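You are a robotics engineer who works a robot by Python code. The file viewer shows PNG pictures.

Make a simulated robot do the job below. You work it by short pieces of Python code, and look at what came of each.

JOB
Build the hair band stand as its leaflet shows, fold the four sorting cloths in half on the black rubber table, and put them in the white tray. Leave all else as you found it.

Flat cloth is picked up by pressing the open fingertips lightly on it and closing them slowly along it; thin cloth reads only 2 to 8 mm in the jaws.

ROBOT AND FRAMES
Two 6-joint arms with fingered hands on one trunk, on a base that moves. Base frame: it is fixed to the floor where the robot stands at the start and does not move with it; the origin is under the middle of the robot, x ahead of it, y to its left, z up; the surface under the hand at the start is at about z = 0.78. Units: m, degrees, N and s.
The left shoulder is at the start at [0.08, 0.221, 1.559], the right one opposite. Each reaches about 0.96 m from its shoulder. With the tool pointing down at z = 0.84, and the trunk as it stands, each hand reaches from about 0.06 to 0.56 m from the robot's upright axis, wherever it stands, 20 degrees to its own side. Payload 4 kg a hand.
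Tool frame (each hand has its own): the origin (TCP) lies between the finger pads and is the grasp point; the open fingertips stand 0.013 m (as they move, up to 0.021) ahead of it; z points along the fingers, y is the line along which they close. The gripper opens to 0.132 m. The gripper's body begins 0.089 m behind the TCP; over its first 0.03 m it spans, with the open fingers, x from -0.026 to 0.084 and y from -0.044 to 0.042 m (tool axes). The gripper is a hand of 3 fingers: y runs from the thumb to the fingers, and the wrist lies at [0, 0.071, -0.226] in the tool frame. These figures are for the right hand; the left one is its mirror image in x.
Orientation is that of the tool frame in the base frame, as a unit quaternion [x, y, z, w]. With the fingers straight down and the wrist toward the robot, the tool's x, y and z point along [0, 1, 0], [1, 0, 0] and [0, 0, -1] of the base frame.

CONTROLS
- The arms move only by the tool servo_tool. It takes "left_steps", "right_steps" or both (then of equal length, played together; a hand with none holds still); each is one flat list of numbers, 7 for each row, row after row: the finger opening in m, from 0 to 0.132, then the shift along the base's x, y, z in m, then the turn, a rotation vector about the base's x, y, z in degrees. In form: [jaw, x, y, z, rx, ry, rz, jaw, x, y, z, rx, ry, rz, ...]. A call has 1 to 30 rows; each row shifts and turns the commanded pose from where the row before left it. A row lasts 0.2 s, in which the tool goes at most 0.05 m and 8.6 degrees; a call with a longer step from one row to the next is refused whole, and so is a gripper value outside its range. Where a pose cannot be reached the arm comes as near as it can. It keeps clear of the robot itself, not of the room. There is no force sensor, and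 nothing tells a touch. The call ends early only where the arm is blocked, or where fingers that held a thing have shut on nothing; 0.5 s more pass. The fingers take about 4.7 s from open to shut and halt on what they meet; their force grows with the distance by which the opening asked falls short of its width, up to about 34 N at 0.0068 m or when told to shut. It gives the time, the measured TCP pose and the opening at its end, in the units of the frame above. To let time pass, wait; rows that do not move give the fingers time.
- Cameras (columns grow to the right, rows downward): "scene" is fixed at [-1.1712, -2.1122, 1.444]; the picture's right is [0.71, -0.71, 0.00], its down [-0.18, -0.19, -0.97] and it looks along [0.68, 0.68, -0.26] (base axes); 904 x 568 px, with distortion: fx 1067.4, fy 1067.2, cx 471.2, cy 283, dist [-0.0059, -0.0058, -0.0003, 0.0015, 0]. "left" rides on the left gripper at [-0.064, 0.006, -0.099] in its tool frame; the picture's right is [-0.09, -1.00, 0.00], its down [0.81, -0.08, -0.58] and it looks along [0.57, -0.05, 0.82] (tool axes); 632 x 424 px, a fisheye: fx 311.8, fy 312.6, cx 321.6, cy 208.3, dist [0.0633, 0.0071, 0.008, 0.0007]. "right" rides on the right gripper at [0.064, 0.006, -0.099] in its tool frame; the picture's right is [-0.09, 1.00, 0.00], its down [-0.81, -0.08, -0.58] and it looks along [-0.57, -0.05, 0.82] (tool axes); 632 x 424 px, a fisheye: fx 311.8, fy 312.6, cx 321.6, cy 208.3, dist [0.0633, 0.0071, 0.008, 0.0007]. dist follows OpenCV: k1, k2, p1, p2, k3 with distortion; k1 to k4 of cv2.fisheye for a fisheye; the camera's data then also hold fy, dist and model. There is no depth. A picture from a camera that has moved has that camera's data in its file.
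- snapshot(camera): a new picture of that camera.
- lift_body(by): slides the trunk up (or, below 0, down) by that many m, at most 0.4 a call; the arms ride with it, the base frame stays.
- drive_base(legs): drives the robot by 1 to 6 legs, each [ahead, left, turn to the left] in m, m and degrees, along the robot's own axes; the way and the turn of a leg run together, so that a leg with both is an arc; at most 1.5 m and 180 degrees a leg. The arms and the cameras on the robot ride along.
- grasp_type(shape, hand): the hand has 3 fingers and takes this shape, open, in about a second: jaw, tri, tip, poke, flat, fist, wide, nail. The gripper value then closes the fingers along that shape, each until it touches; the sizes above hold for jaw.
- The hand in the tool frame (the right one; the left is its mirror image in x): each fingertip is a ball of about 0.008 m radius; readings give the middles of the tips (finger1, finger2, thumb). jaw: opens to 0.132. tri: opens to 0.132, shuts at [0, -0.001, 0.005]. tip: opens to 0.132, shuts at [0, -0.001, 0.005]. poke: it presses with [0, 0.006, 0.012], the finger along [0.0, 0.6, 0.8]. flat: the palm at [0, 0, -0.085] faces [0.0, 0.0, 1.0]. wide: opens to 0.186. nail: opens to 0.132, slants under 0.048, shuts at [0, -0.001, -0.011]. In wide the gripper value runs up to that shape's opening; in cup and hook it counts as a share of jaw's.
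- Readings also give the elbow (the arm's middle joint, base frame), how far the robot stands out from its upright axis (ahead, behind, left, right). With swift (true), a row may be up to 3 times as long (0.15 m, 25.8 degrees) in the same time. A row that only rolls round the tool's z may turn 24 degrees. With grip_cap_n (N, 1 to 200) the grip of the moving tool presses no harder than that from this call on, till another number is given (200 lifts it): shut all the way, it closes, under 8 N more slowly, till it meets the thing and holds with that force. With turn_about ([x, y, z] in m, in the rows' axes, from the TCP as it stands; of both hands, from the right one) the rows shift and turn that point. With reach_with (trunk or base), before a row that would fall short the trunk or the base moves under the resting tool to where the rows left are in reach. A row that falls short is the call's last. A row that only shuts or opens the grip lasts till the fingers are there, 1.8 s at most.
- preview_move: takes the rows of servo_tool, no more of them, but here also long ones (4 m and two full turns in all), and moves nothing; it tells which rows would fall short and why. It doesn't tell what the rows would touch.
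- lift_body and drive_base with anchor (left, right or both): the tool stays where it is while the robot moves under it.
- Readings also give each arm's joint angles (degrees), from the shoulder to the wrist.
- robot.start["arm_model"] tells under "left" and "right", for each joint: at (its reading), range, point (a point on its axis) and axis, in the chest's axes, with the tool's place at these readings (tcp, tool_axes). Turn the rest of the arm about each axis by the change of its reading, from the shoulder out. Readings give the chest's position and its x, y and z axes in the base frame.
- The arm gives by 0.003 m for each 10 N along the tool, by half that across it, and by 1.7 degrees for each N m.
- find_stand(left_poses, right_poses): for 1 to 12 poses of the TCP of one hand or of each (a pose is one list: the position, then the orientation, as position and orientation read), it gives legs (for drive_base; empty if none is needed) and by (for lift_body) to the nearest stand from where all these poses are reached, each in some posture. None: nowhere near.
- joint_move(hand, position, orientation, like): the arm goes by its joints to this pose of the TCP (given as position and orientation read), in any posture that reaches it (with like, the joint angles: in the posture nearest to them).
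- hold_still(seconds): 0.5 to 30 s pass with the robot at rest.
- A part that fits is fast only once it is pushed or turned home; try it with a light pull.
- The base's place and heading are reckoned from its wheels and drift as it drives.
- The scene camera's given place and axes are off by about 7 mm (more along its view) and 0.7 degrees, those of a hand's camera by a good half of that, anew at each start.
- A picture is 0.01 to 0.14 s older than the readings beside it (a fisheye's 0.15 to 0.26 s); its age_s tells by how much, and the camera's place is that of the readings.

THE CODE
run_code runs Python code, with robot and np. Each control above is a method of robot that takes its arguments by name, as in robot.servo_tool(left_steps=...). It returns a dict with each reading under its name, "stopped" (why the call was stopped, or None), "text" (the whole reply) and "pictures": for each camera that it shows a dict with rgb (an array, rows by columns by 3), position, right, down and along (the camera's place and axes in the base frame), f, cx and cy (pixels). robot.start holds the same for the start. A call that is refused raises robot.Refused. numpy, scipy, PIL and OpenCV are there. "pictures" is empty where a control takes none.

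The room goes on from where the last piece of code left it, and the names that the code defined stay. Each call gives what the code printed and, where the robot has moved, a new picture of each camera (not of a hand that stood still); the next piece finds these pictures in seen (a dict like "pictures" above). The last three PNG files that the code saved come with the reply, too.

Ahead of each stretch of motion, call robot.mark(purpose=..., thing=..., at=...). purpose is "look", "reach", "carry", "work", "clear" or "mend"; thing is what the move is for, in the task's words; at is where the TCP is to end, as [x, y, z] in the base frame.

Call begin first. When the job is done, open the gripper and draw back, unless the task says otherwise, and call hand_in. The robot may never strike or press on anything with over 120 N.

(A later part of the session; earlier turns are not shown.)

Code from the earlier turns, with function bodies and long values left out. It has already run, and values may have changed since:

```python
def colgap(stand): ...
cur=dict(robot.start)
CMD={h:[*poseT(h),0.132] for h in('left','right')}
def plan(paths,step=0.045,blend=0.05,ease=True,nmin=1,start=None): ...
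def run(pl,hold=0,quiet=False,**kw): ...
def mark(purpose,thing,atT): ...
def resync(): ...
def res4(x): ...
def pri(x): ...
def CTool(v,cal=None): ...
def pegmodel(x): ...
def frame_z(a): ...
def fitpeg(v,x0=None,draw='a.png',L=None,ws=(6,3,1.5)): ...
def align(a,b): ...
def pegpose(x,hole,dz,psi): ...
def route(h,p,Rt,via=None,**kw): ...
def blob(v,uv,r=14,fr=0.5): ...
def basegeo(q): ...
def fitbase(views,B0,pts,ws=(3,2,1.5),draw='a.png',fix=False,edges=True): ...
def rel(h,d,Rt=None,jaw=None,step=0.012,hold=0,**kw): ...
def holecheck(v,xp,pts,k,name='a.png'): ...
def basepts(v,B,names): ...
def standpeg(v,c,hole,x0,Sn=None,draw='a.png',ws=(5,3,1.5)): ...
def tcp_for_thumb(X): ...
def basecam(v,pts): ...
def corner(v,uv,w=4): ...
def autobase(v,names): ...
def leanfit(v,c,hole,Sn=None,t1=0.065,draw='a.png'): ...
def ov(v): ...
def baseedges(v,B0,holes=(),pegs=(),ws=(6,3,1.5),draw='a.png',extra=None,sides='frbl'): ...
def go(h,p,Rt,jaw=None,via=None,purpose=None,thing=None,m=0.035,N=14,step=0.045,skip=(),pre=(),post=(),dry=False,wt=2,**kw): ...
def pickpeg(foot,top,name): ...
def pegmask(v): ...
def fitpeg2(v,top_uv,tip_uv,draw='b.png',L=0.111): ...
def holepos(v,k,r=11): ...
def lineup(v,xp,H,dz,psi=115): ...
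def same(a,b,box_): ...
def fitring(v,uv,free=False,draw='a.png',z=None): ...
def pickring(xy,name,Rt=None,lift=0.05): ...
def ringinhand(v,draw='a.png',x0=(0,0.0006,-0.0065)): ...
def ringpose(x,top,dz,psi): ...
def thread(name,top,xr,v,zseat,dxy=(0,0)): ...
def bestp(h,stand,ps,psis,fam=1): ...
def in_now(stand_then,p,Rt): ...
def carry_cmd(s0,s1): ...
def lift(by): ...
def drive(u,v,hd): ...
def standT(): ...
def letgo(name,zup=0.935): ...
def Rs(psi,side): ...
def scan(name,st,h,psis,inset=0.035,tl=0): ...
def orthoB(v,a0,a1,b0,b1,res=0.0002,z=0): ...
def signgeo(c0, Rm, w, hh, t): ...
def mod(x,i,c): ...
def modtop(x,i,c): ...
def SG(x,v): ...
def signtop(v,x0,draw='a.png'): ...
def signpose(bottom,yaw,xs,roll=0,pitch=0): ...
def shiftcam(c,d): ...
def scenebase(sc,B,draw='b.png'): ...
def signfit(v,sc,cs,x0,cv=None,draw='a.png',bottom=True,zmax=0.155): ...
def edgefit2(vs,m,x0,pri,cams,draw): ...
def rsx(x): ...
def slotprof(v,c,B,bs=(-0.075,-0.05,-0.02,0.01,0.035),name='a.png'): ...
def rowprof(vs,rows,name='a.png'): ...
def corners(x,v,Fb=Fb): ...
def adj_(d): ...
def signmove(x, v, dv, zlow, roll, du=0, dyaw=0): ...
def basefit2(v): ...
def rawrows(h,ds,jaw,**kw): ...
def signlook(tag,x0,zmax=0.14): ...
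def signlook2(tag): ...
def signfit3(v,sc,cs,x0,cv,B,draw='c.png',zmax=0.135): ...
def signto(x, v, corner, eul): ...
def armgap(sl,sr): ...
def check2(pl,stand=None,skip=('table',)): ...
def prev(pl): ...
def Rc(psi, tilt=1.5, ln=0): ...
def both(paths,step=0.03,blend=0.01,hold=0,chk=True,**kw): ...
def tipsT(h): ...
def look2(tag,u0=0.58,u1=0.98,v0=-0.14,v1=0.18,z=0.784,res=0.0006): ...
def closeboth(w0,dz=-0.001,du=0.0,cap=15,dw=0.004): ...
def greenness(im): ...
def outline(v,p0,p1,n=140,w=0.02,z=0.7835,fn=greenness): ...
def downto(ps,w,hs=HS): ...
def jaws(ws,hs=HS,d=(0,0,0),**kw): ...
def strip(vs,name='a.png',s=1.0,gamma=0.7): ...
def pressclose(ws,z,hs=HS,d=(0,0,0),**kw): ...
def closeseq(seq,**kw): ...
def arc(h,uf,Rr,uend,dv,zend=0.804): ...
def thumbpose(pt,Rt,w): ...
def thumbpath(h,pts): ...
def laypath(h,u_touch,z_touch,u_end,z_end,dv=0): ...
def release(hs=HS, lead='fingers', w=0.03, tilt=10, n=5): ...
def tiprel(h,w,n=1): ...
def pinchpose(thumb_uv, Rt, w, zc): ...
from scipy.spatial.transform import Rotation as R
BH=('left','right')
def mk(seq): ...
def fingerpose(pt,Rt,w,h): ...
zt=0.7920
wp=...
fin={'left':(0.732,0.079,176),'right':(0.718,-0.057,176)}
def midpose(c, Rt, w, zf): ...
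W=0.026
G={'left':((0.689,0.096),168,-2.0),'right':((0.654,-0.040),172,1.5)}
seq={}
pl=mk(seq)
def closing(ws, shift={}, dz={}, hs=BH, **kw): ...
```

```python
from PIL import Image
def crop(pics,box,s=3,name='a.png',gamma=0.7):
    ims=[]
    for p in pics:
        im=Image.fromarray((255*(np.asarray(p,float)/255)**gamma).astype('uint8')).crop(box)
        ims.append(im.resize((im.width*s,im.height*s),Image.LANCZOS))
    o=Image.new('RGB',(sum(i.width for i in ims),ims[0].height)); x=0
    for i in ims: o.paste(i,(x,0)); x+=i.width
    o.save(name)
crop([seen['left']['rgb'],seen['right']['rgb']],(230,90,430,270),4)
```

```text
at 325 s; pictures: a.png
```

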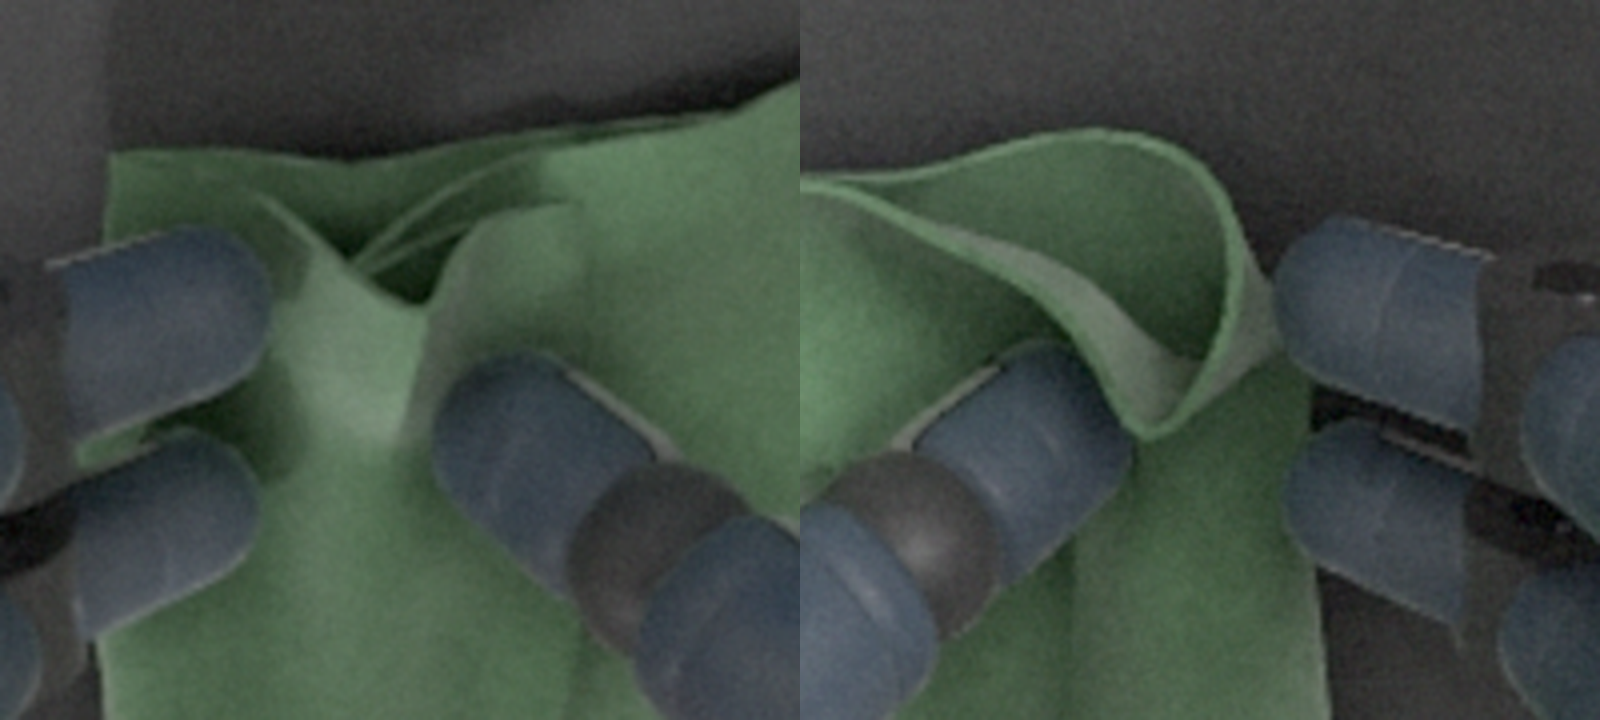

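```python
def fpose(F,ps,w,zt):
    tl=1.5-np.degrees(np.arcsin((zt-F[2])/(w+0.017)))
    Rt=Rc(ps,tl); return (np.array(F)-Rt@np.array([0,w/2+0.008,0.0048]),Rt,w)
F=np.array([0.673,0.0995,0.7903])
prof=[(0.019,0.7955),(0.024,0.798),(0.029,0.799),(0.034,0.799),(0.039,0.798),(0.043,0.795),(0.043,0.7912),(0.043,0.7908)]+[(w,np.interp(w,[0.043,0.06,0.075],[0.7908,0.7908,0.7893])) for w in np.arange(0.048,0.0785,0.005)]
prof+=[prof[-1]]*2
sl=[fpose(F,168,w,z) for w,z in prof]
p,Rt,_=CMD['right']
sr=[(p,Rt,0.0)]*len(sl)
pl=mk({'left':sl,'right':sr}); check2(pl)
mark('mend','green sorting cloth',sl[-1][0])
run(pl)
print([np.round(tipsT(h),4).tolist() for h in BH])
A2=look2('n6',0.6,0.85,-0.1,0.17,0.786)
```

```text
left 17 rows; col 0.069@2 joint 4.839@15 sing 30.879@3 | max dq 6.0 end [-21.  -3.   0.  84.  -8. -44. 167.]
right 17 rows; col 0.082@0 joint 47.210@0 sing 55.431@0 | max dq 0.0 end [-36.  -8.   0.  89. -31. -55. 125.]
arm gap 0.048@0
left at [0.7179 0.0903 0.7955] psi 167.9 err mm [-1.2  0.6  2.1] deg [-0.43 -0.84 -0.12] jaw 0.0796 q [-20.4, -3.8, 0.0, 84.8, -7.9, -42.9, -167.2] chest z 1.4898
right at [ 0.6499 -0.0395  0.7953] psi 172.0 err mm [-1.1  0.1  0.1] deg [ 0.06 -0.08 -0.01] jaw 0.0 q [-35.8, -8.2, 0.0, 89.2, -31.4, -55.2, -124.4] chest z 1.4898
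[[[0.6739, 0.1118, 0.7911], [0.6694, 0.0885, 0.7917], [0.7663, 0.0802, 0.7899]], [[0.6442, -0.0507, 0.7903], [0.6501, -0.0273, 0.7901], [0.6591, -0.0411, 0.7926]]]
at 329 s; pictures: scene, right, left, a.png
```

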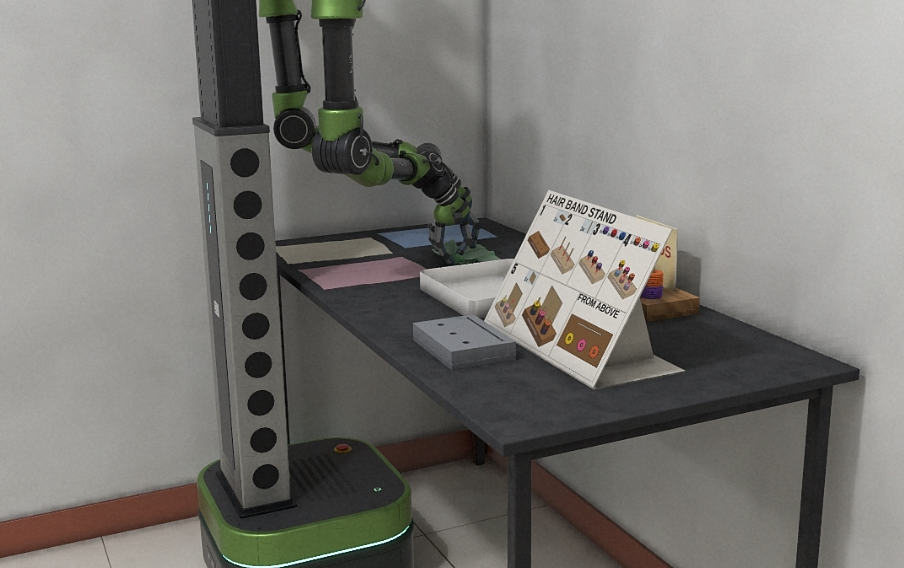

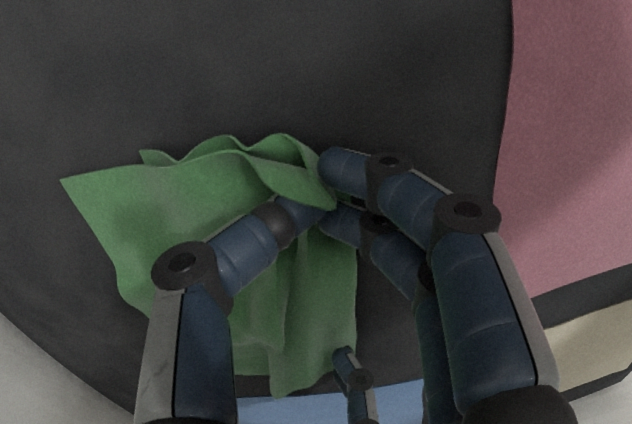

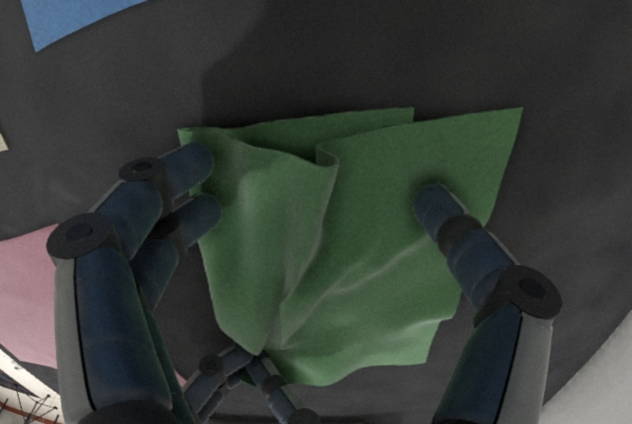

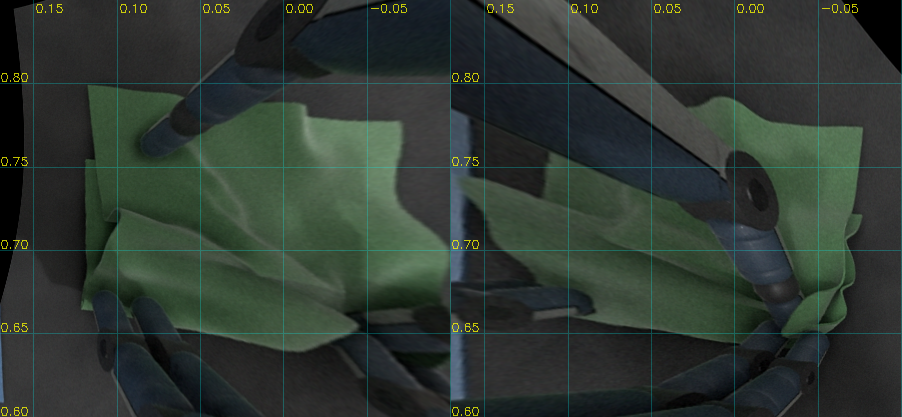

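```python
prof=[(w,0.7897) for w in np.arange(0.083,0.1135,0.005)]
prof+=[prof[-1]]*2
F2=F+[0,0,0.0005]
sl=[fpose(F2,168.5,w,z) for w,z in prof]
p,Rt,_=CMD['right']; n=len(sl)
sr=[(p+np.array([0.036*min(1,(i+1)/(n-3)),0.002,0.012*min(1,(i+1)/3)]),Rt,0.0) for i in range(n)]
pl=mk({'left':sl,'right':sr}); check2(pl)
mark('mend','green sorting cloth',sl[-1][0])
run(pl)
print([np.round(tipsT(h),4).tolist() for h in BH])
A3=look2('n7',0.6,0.88,-0.1,0.17,0.786)
```

```text
left 9 rows; joint 4.781@0 sing 43.455@7 | max dq 1.0 end [-20.  -0.   0.  81.  -8. -43. 167.]
right 9 rows; col 0.083@0 joint 42.570@6 sing 55.366@0 | max dq 1.0 end [-32.  -4.   0.  87. -29. -56. 129.]
arm gap 0.042@6
left at [0.7391 0.0859 0.7958] psi 168.4 err mm [ 2.8 -0.7  2.4] deg [ 0.01 -0.78 -0.11] jaw 0.1049 q [-20.2, -0.7, 0.0, 81.7, -8.4, -42.8, -166.7] chest z 1.4897
right at [ 0.6864 -0.0379  0.8058] psi 172.0 err mm [-0.6 -0.3 -1.4] deg [-0.02 -0.   -0.01] jaw 0.0 q [-32.8, -4.0, 0.0, 87.0, -29.3, -55.4, -128.9] chest z 1.4897
[[[0.6873, 0.109, 0.7906], [0.6869, 0.0839, 0.7894], [0.7979, 0.0743, 0.7887]], [[0.682, -0.0488, 0.8001], [0.6881, -0.0262, 0.8007], [0.6956, -0.0395, 0.8031]]]
at 332 s; pictures: scene, right, left, a.png
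```

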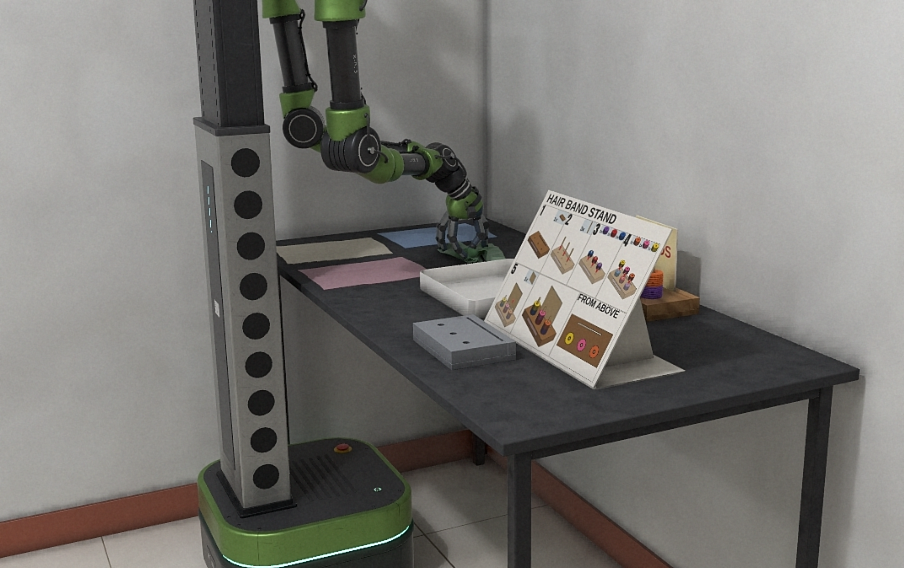

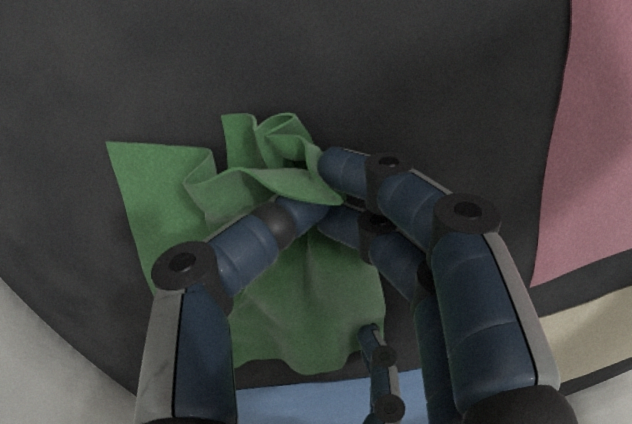

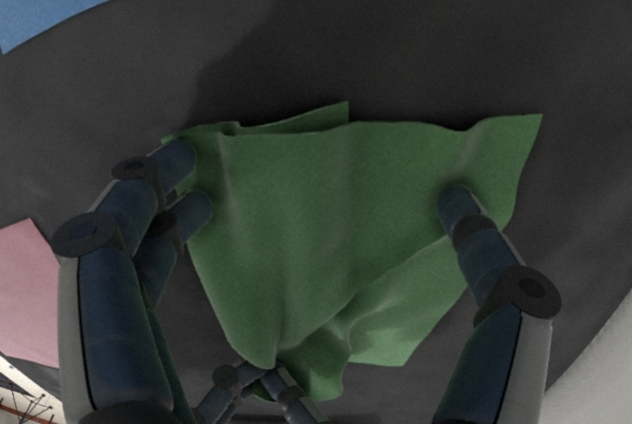

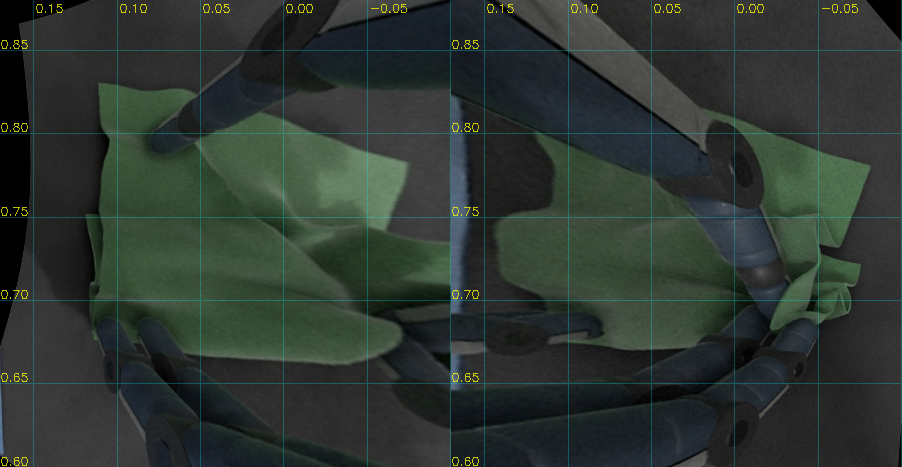

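```python
p,Rt,w0=CMD['left']; W=0.024; Rn=Rc(172,1.5)
pg=midpose((0.696,0.088),Rn,W,0.7905)
sl=[(p+[0.002,0,0.008],Rt,w0),(p+[0.002,0,0.022],Rt,w0)]
n=15
for i in range(n):
    f=(i+1)/n; sl.append((sl[1][0]*(1-f)+(pg+[0,0,0.03])*f,Rc(168.5+3.5*f,1.5),w0+(W-w0)*f))
sl+=[sl[-1]]*2
pl=mk({'left':sl}); check2(pl)
mark('reach','green sorting cloth',pg)
run(pl)
A4=look2('n8',0.6,0.88,-0.1,0.17,0.786)
crop([A4[0]['rgb'] if 'rgb' in A4[0] else robot.snapshot(camera='left')['pictures']['left']['rgb']],(200,70,480,270),4,'b.png')
```

```text
left 19 rows; col 0.083@17 joint 4.203@2 sing 43.523@0 | max dq 3.0 end [-23.  -8.   0.  94. -13. -50. 159.]
arm gap 0.033@17
left at [0.6949 0.0882 0.8226] psi 171.8 err mm [-0.7  0.2 -2.2] deg [-0.15  0.39 -0.17] jaw 0.025 q [-23.0, -7.7, 0.0, 93.6, -12.4, -49.3, -159.6] chest z 1.4897
at 336 s; pictures: scene, left, a.png, b.png
```

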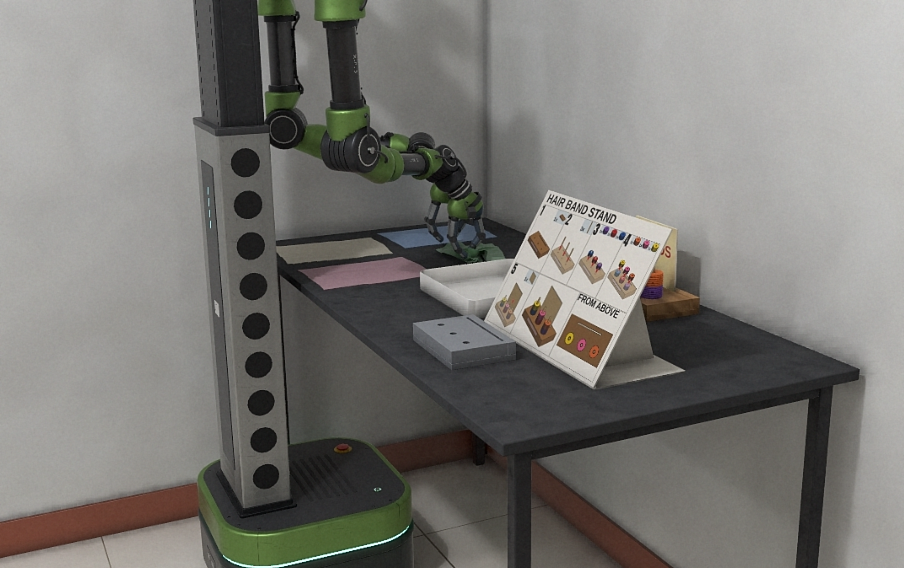

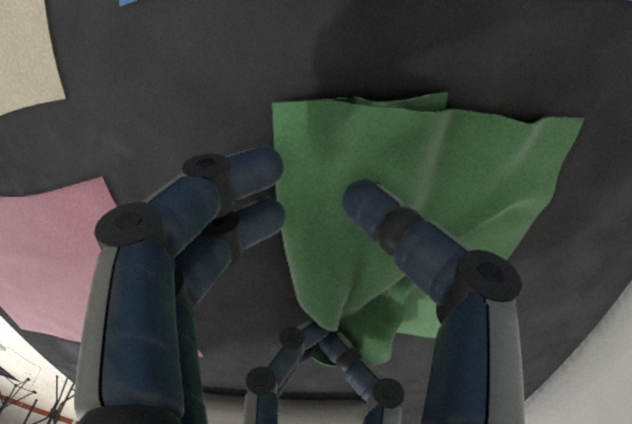

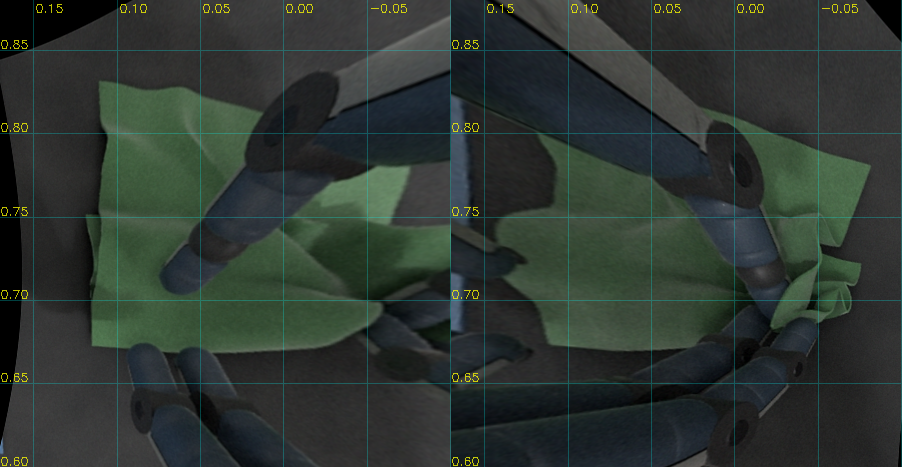

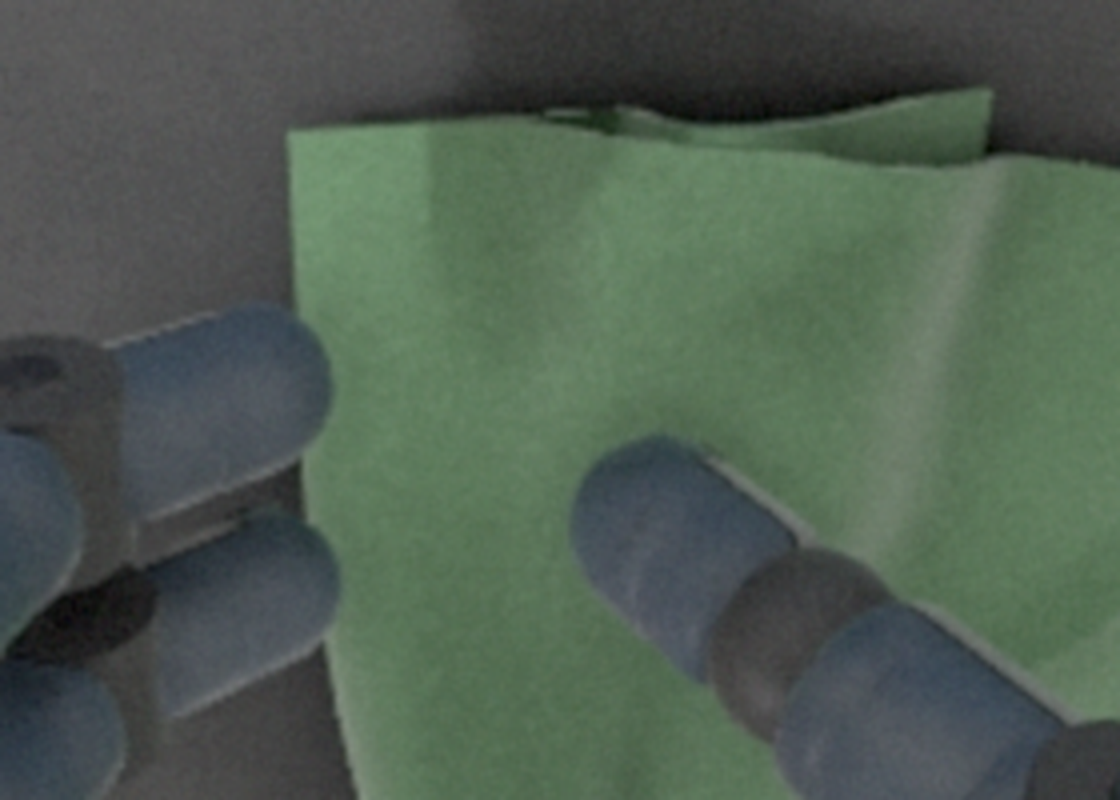

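```python
pg=midpose((0.6955,0.089),Rn,W,0.7915)
sl=[(pg+[0,0,z],Rn,W) for z in (0.016,0.007,0.002,0,0)]
run(mk({'left':sl}),quiet=True)
print(np.round(tipsT('left'),4).tolist())
closing([0.0205,0.017,0.0137,0.0137,0.0137],shift={'left':1},hs=('left',))
pic=robot.snapshot(camera='left')['pictures']['left']['rgb']
crop([pic],(200,70,480,270),4,'b.png')
```

```text
[[0.6781, 0.1034, 0.7914], [0.6743, 0.0798, 0.7912], [0.716, 0.0858, 0.7912]]
[('left', 0.0085, [[0.6826, 0.1021, 0.7915], [0.6796, 0.0779, 0.7905], [0.6993, 0.0878, 0.7918]])]
at 339 s; pictures: scene, left, b.png
```

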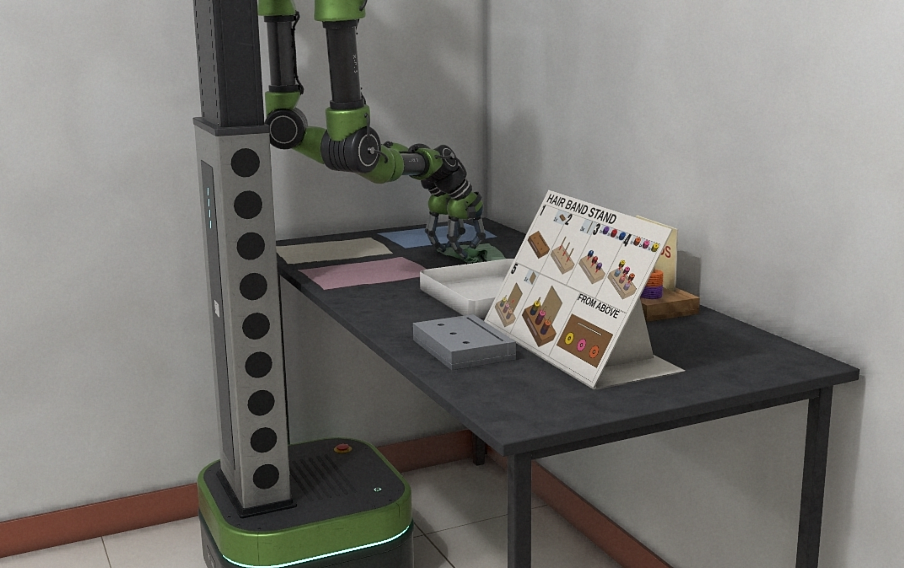

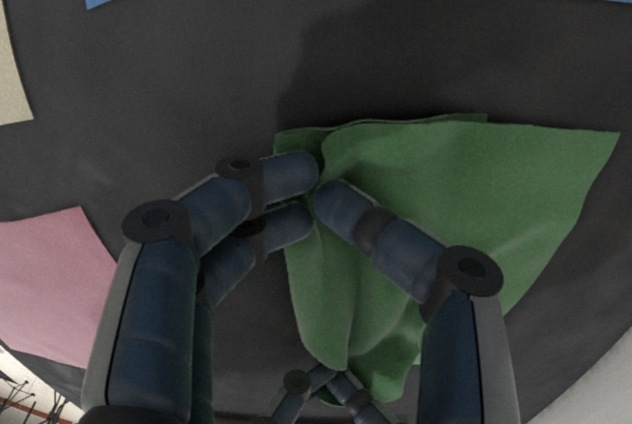

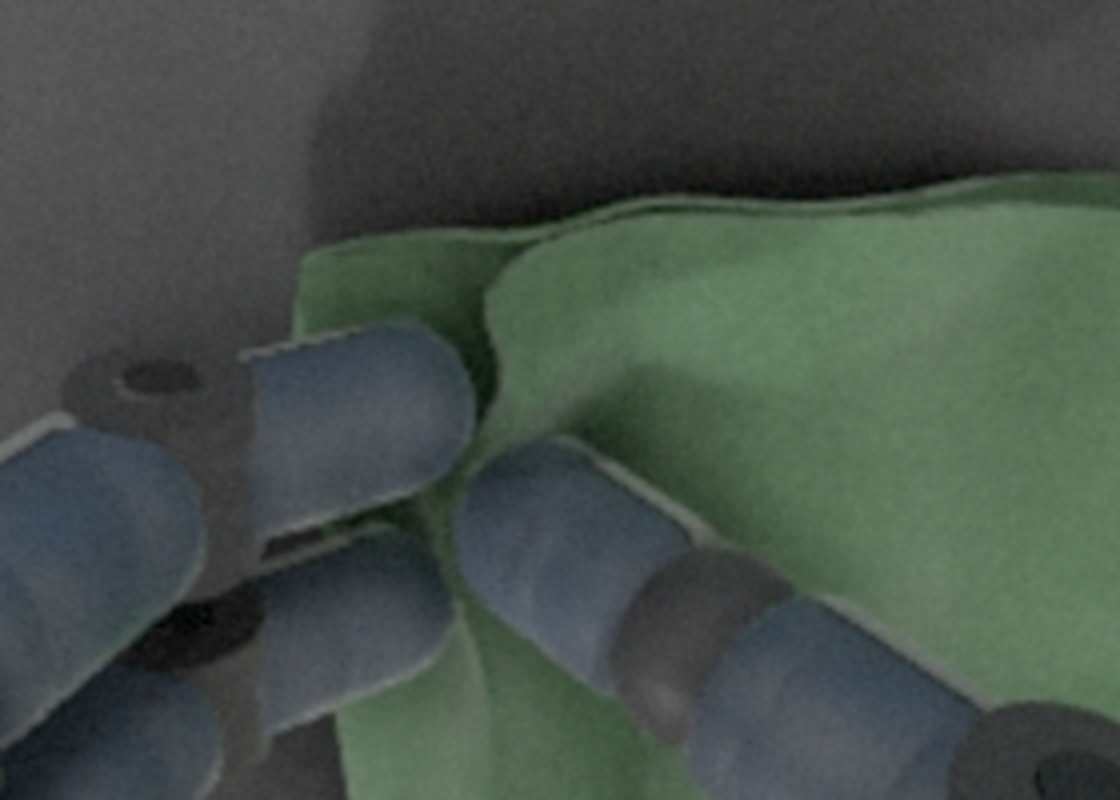

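```python
p,Rt,_=CMD['left']
run(mk({'left':[(p,Rt,0.0)]*2}),quiet=True)
print(cur['left_gripper_width'])
mark('work','green sorting cloth',[0.70,0.095,0.95])
pl_,pr_=CMD['left'][0],CMD['right'][0]
seq={'left':[(pl_+[0,0,z],Rt,0.0) for z in (0.005,0.012,0.022,0.035,0.04,0.04)],
     'right':[(pr_+[0,0,z],CMD['right'][1],0.0) for z in (0.0,0.004,0.012,0.025,0.03,0.03)]}
run(mk(seq))
```

```text
0.0065
left at [0.6895 0.0895 0.8335] psi 171.8 err mm [-0.5 -0.3 -2.3] deg [-0.2   0.14 -0.17] jaw 0.005 q [-23.3, -8.9, 0.0, 96.5, -12.4, -50.9, -159.6] chest z 1.4897
right at [ 0.6866 -0.0373  0.8355] psi 172.0 err mm [-0.4  0.3 -1.7] deg [-0.02 -0.   -0.01] jaw 0.0 q [-32.8, -4.8, 0.0, 92.9, -27.7, -59.9, -131.7] chest z 1.4897
at 341 s; pictures: scene, right, left
```

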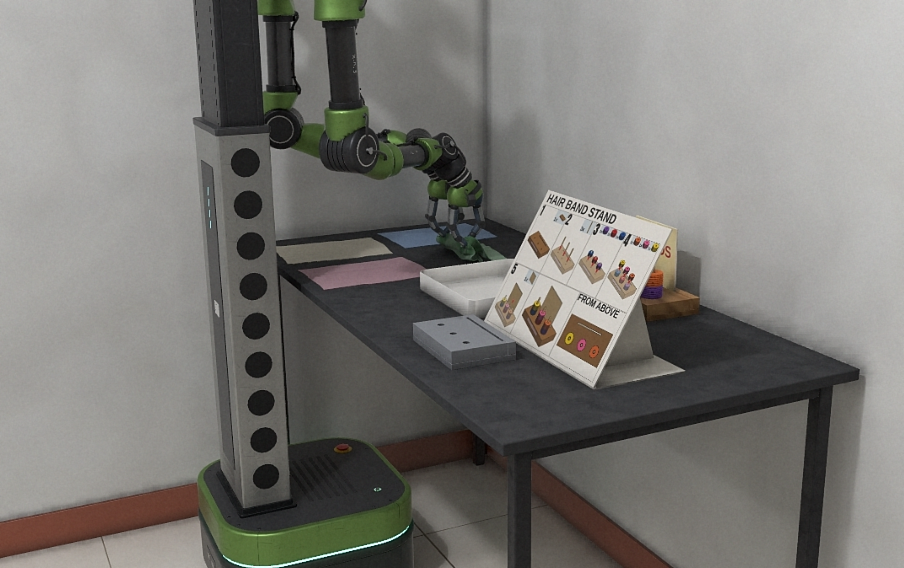

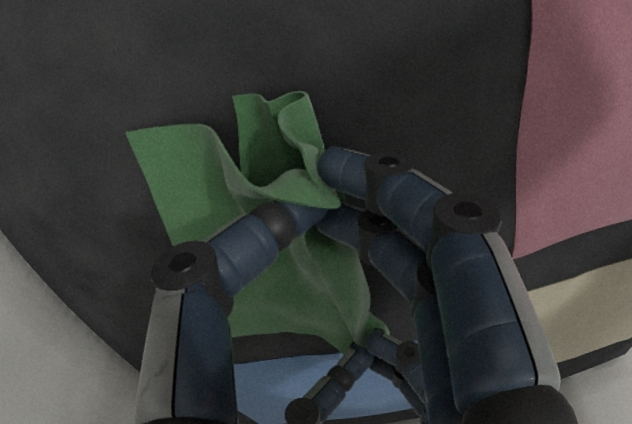

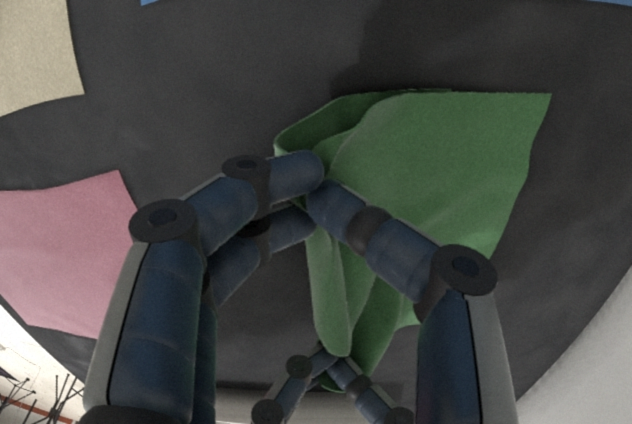

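```python
R1=Rc(178,1.5)
pl=plan({'left':[(np.array([0.70,0.095,0.88]),Rc(175),0.0),(np.array([0.76,0.098,0.955]),R1,0.0)],
         'right':[(np.array([0.697,-0.038,0.88]),Rc(175),0.0),(np.array([0.755,-0.038,0.955]),R1,0.0)]},step=0.02)
check2(pl); prev(pl)
mark('work','green sorting cloth',[0.76,0.098,0.955])
run(pl,hold=3)
sc=robot.snapshot(camera='scene')['pictures']['scene']['rgb']
crop([sc],(390,130,560,290),5,'b.png')
```

```text
left 9 rows; col 0.079@0 joint 9.591@9 sing 51.466@0 | max dq 3.0 end [-19.   1.   0. 106. -11. -71. 162.]
right 9 rows; col 0.090@0 joint 20.171@9 sing 60.254@0 | max dq 3.0 end [-27.   4.   0. 103. -18. -73. 152.]
arm gap 0.033@0
left at [0.7596 0.0977 0.9529] psi 177.8 err mm [-0.4 -0.3 -2.1] deg [-0.22  0.2  -0.19] jaw 0.005 q [-18.9, 1.2, 0.0, 106.2, -11.1, -70.5, -162.6] chest z 1.4897
right at [ 0.7552 -0.0381  0.9534] psi 177.8 err mm [ 0.2 -0.1 -1.6] deg [-0.11 -0.03 -0.19] jaw 0.0 q [-26.8, 3.9, 0.0, 103.0, -18.3, -72.7, -151.4] chest z 1.4897
at 344 s; pictures: scene, right, left, b.png
```

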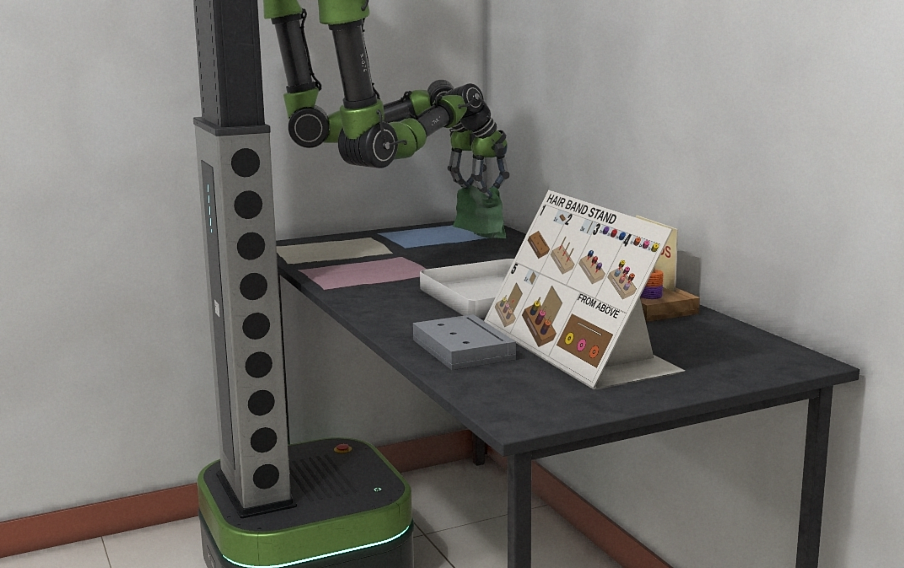

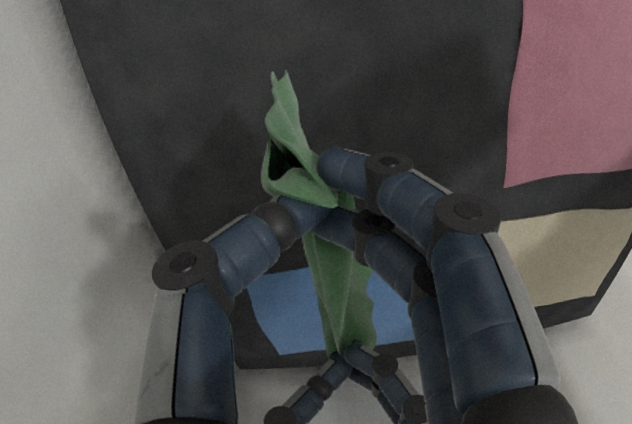

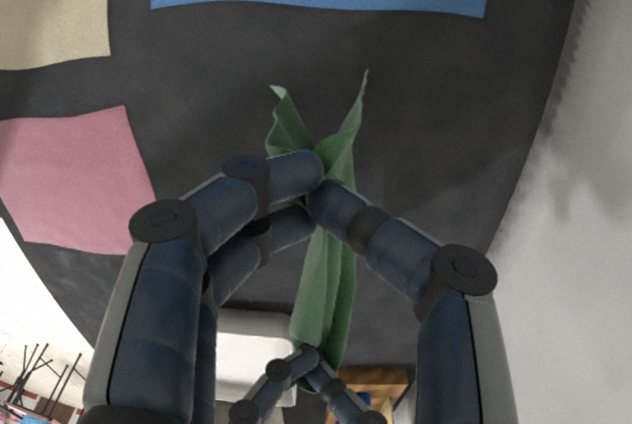

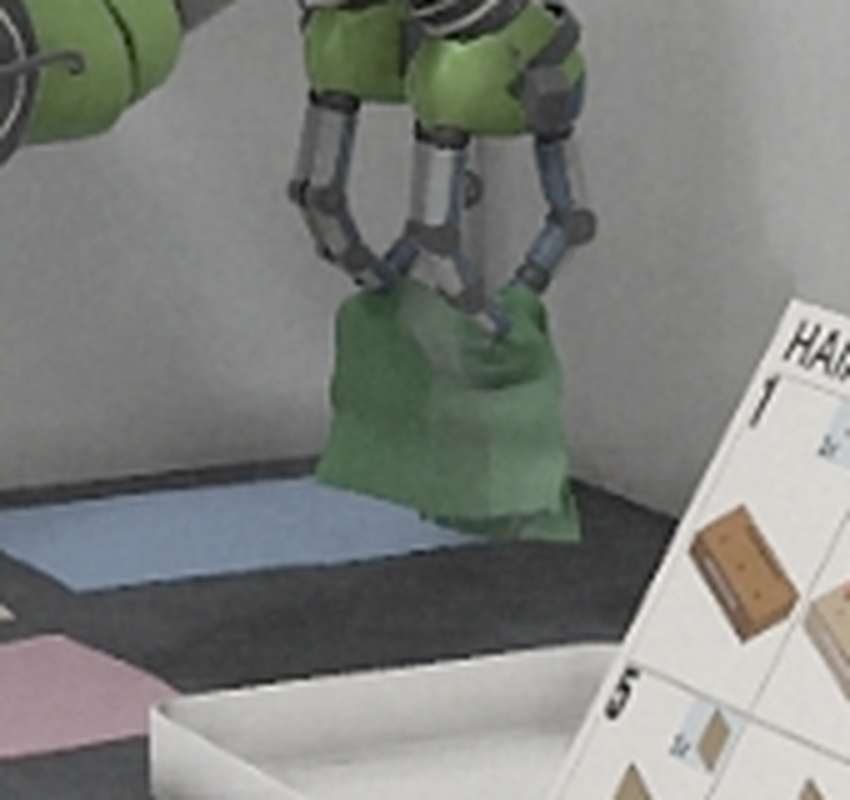

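```python
def lay(u0,zt,u1,z1,vs,Rt,n=12):
    # straight slanted lay: the free edge touches at (u0,zt); ends at (u1,z1)
    out={}
    for h in BH:
        ws=[]
        for i in range(n):
            f=(i+1)/n; fu=f; fz=min(1,f*1.12); 
            ws.append((np.array([u0+(u1-u0)*fu,vs[h],zt+(z1-zt)*fz]),Rt[h] if isinstance(Rt,dict) else Rt,0.0))
        out[h]=ws
    return out
vs={'left':0.098,'right':-0.039}
pre={h:[(np.array([0.765,vs[h],0.94]),R1,0.0),(np.array([0.766,vs[h],0.922]),R1,0.0),(np.array([0.762,vs[h],0.908]),R1,0.0)] for h in BH}
s=lay(0.762,0.908,0.622,0.803,vs,R1,n=11)
seq={h:pre[h]+s[h]+[s[h][-1]]*2 for h in BH}
pl=mk(seq); check2(pl); prev(pl)
mark('work','green sorting cloth',seq['left'][-1][0])
run(pl)
A5=look2('n9',0.56,0.85,-0.12,0.18,0.786)
```

```text
left 16 rows; col 0.070@12 joint 9.638@0 sing 48.432@13 | max dq 3.0 end [-29. -17.   0.  98. -23. -49. 142.]
right 16 rows; col 0.079@13 joint 20.204@0 sing 54.011@13 | max dq 4.0 end [-38. -13.   0.  95. -29. -55. 129.]
arm gap 0.042@0
left at [0.6214 0.0979 0.8004] psi 177.8 err mm [-0.6 -0.1 -2.6] deg [-0.13  0.13 -0.19] jaw 0.005 q [-29.0, -17.0, 0.0, 97.8, -22.5, -47.8, -142.4] chest z 1.4897
right at [ 0.6222 -0.0387  0.802 ] psi 177.8 err mm [ 0.2  0.3 -1. ] deg [-0.09 -0.19 -0.19] jaw 0.0 q [-38.4, -12.5, 0.0, 94.3, -29.9, -54.3, -128.2] chest z 1.4897
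at 348 s; pictures: scene, right, left, a.png
```

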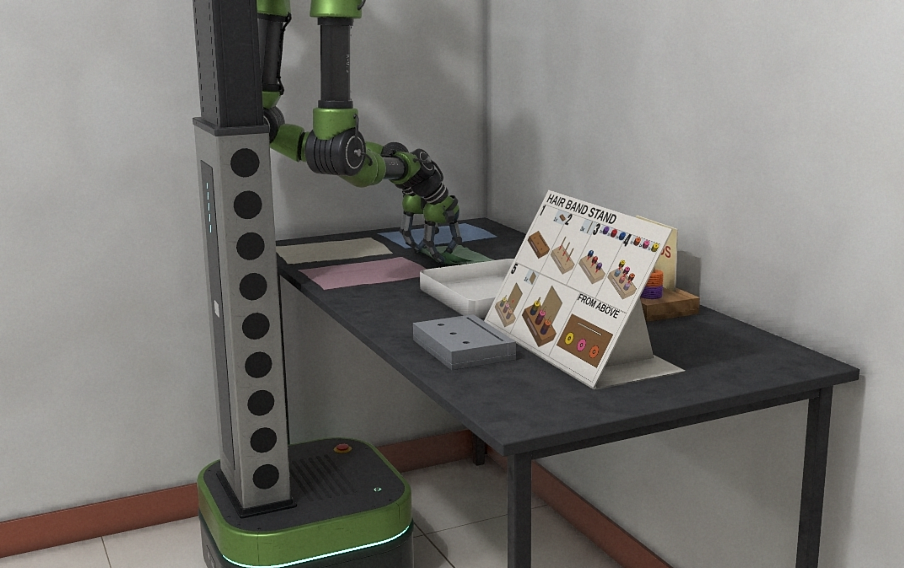

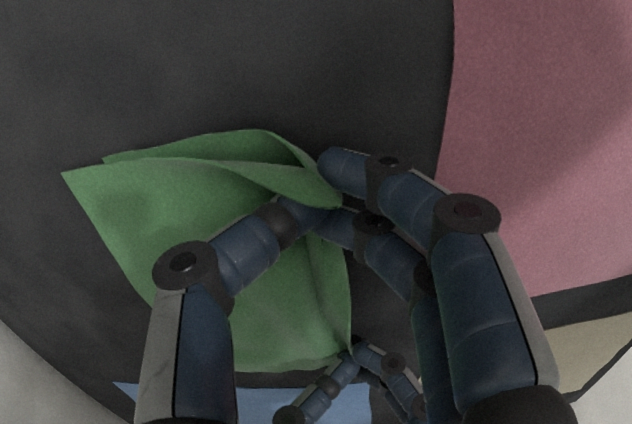

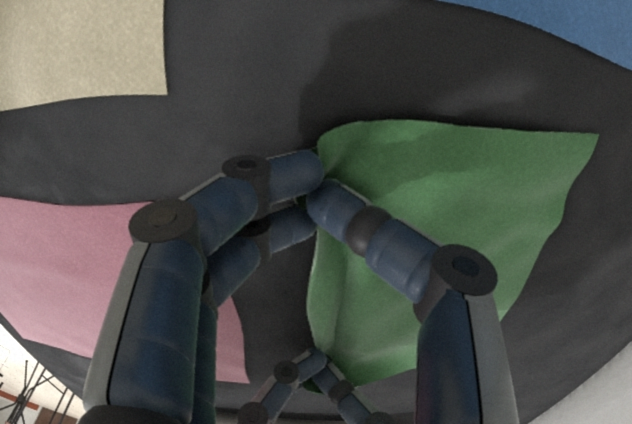

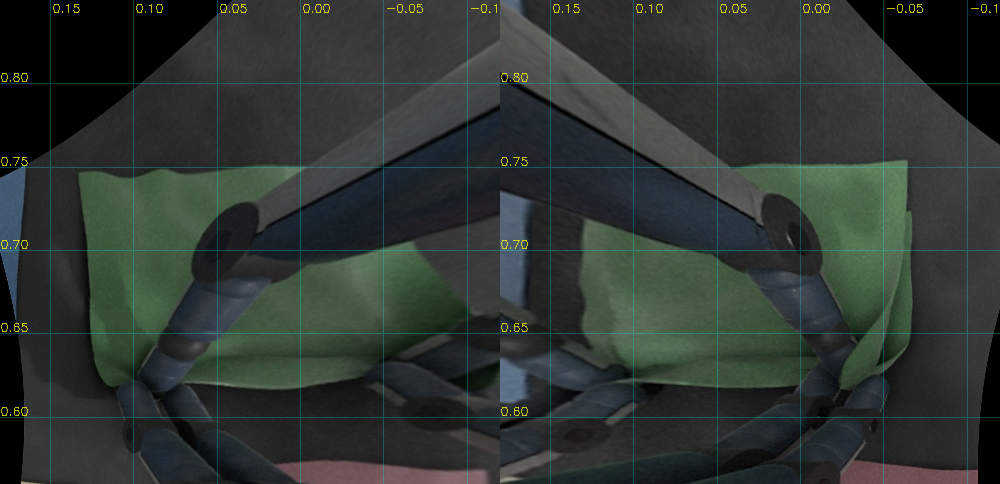

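```python
def fake(seq):
    return {h:(np.array([w[0] for w in ws]),R.from_matrix(np.array([w[1] for w in ws])),np.array([w[2] for w in ws])) for h,ws in seq.items()}
print(standT(), colgap(standT()))
vt={'left':-0.276,'right':-0.413}
for st in [(0.13,-0.35,1.49,0),(0.12,-0.37,1.49,0),(0.11,-0.33,1.49,0),(0.10,-0.35,1.49,0),(0.13,-0.30,1.49,-5)]:
  for ps in (180,):
    Rt=Rc(ps)
    s={h:[(np.array([u,vt[h],z]),Rt,0.0) for u,z in [(0.49,0.98),(0.50,0.95),(0.53,0.915),(0.6,0.86),(0.665,0.808),(0.665,0.9)]] for h in BH}
    print(st,ps); check2(fake(s),stand=st)
pl=plan({h:[(CMD[h][0]+[0.015,0,0.07],Rc(179),0.0),(CMD[h][0]*[0,1,0]+[0.625,0,0.985],Rc(179.6),0.0)] for h in BH},step=0.025)
check2(pl)
```

```text
(0.24852242269305286, 0.007992693511165183, 1.4897, -0.40000000000000213) 0.06665249701917361
(0.13, -0.35, 1.49, 0) 180
left 5 rows; tray -0.031@4 col 0.074@2 joint 15.363@5 sing 46.635@4 | max dq 21.0 end [-21.   5.   0.  92. -14. -62. 157.]
right 5 rows; leaflet 0.015@3 tray -0.031@4 base 0.083@4 col 0.076@2 joint 16.924@5 sing 46.901@4 | max dq 21.0 end [-22.   6.   0.  91. -15. -62. 155.]
arm gap 0.043@0
(0.12, -0.37, 1.49, 0) 180
left 5 rows; tray -0.031@4 col 0.070@2 joint 12.052@5 sing 45.671@4 | max dq 22.0 end [-18.   6.   0.  92. -12. -61. 160.]
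right 5 rows; leaflet 0.015@3 tray -0.031@4 base 0.083@4 col 0.079@1 joint 19.218@5 reach 0.091@4 sing 46.736@4 | max dq 22.0 end [-24.   9.   0.  88. -17. -62. 153.]
arm gap 0.043@0
(0.11, -0.33, 1.49, 0) 180
left 5 rows; tray -0.031@4 col 0.077@1 joint 17.302@5 reach 0.088@4 sing 45.868@4 | max dq 22.0 end [-22.   9.   0.  87. -15. -61. 155.]
right 5 rows; leaflet 0.015@3 tray -0.031@4 base 0.083@4 col 0.072@1 joint 13.266@5 reach 0.095@4 sing 45.342@4 | max dq 22.0 end [-19.   8.   0.  89. -13. -61. 159.]
arm gap 0.043@0
(0.1, -0.35, 1.49, 0) 180
left 5 rows; tray -0.031@4 col 0.074@1 joint 14.169@5 reach 0.086@4 sing 44.866@4 | max dq 23.0 end [-19.  10.   0.  87. -14. -61. 158.]
right 5 rows; leaflet 0.015@3 tray -0.031@4 base 0.083@4 col 0.076@1 joint 15.686@5 reach 0.084@4 sing 45.034@4 | max dq 23.0 end [-21.  10.   0.  86. -14. -61. 156.]
arm gap 0.043@0
(0.13, -0.3, 1.49, -5) 180
left 5 rows; tray -0.031@4 col 0.077@2 joint 20.599@0 sing 48.776@4 | max dq 21.0 end [-22.   5.   0.  92. -18. -64. 150.]
right 5 rows; leaflet 0.015@3 tray -0.031@4 base 0.083@4 col 0.072@2 joint 9.822@5 sing 44.928@4 | max dq 22.0 end [-21.   7.   0.  91. -11. -61. 162.]
arm gap 0.043@0
left 9 rows; col 0.070@4 joint 18.781@9 sing 48.578@0 | max dq 4.0 end [-29. -16.   0. 128. -18. -78. 153.]
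right 9 rows; col 0.079@4 joint 22.459@9 sing 54.478@0 | max dq 4.0 end [-37. -12.   0. 125. -22. -81. 146.]
arm gap 0.043@8
at 348 s; pictures: none, as the robot has not moved
```

```python
mark('carry','green sorting cloth',[0.505,-0.26,0.985])
run(pl)
drive(0.13,-0.35,0); resync()
print(standT(),[np.round(CMD[h][0],4) for h in BH],[CMD[h][2] for h in BH])
B0=look2('t0',0.44,0.80,-0.56,-0.16,0.825)
```

```text
left at [0.6244 0.0984 0.9827] psi 179.6 err mm [-0.6  0.4 -2.3] deg [0.23 0.02 0.01] jaw 0.005 q [-29.3, -16.6, 0.0, 128.2, -18.4, -77.6, -152.2] chest z 1.4897
right at [ 0.625  -0.0391  0.9843] psi 179.7 err mm [-0.  -0.1 -0.7] deg [ 0.2  -0.23  0.08] jaw 0.0 q [-37.6, -12.1, 0.0, 124.7, -22.5, -80.8, -145.3] chest z 1.4897
drive None [ 0.1377 -0.3443  1.4897  0.5   ]
right at [ 0.5141 -0.3849  0.9841] psi -179.2 err mm [ 0.   0.4 -0.9] deg [ 0.12 -0.17  0.33] jaw 0.0 q [-37.6, -12.0, 0.0, 124.7, -22.5, -80.8, -145.3] chest z 1.4897
left at [ 0.5112 -0.2483  0.9824] psi -179.1 err mm [-0.7  0.1 -2.6] deg [ 0.09 -0.01  0.42] jaw 0.005 q [-29.4, -16.4, 0.0, 128.1, -18.5, -77.7, -152.0] chest z 1.4897
(0.1376627966972325, -0.3443424223811341, 1.4897, 0.5) [array([ 0.5112, -0.2483,  0.9824]), array([ 0.5141, -0.3849,  0.9841])] [np.float64(0.0), np.float64(0.0)]
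at 353 s; pictures: scene, right, left, a.png
```

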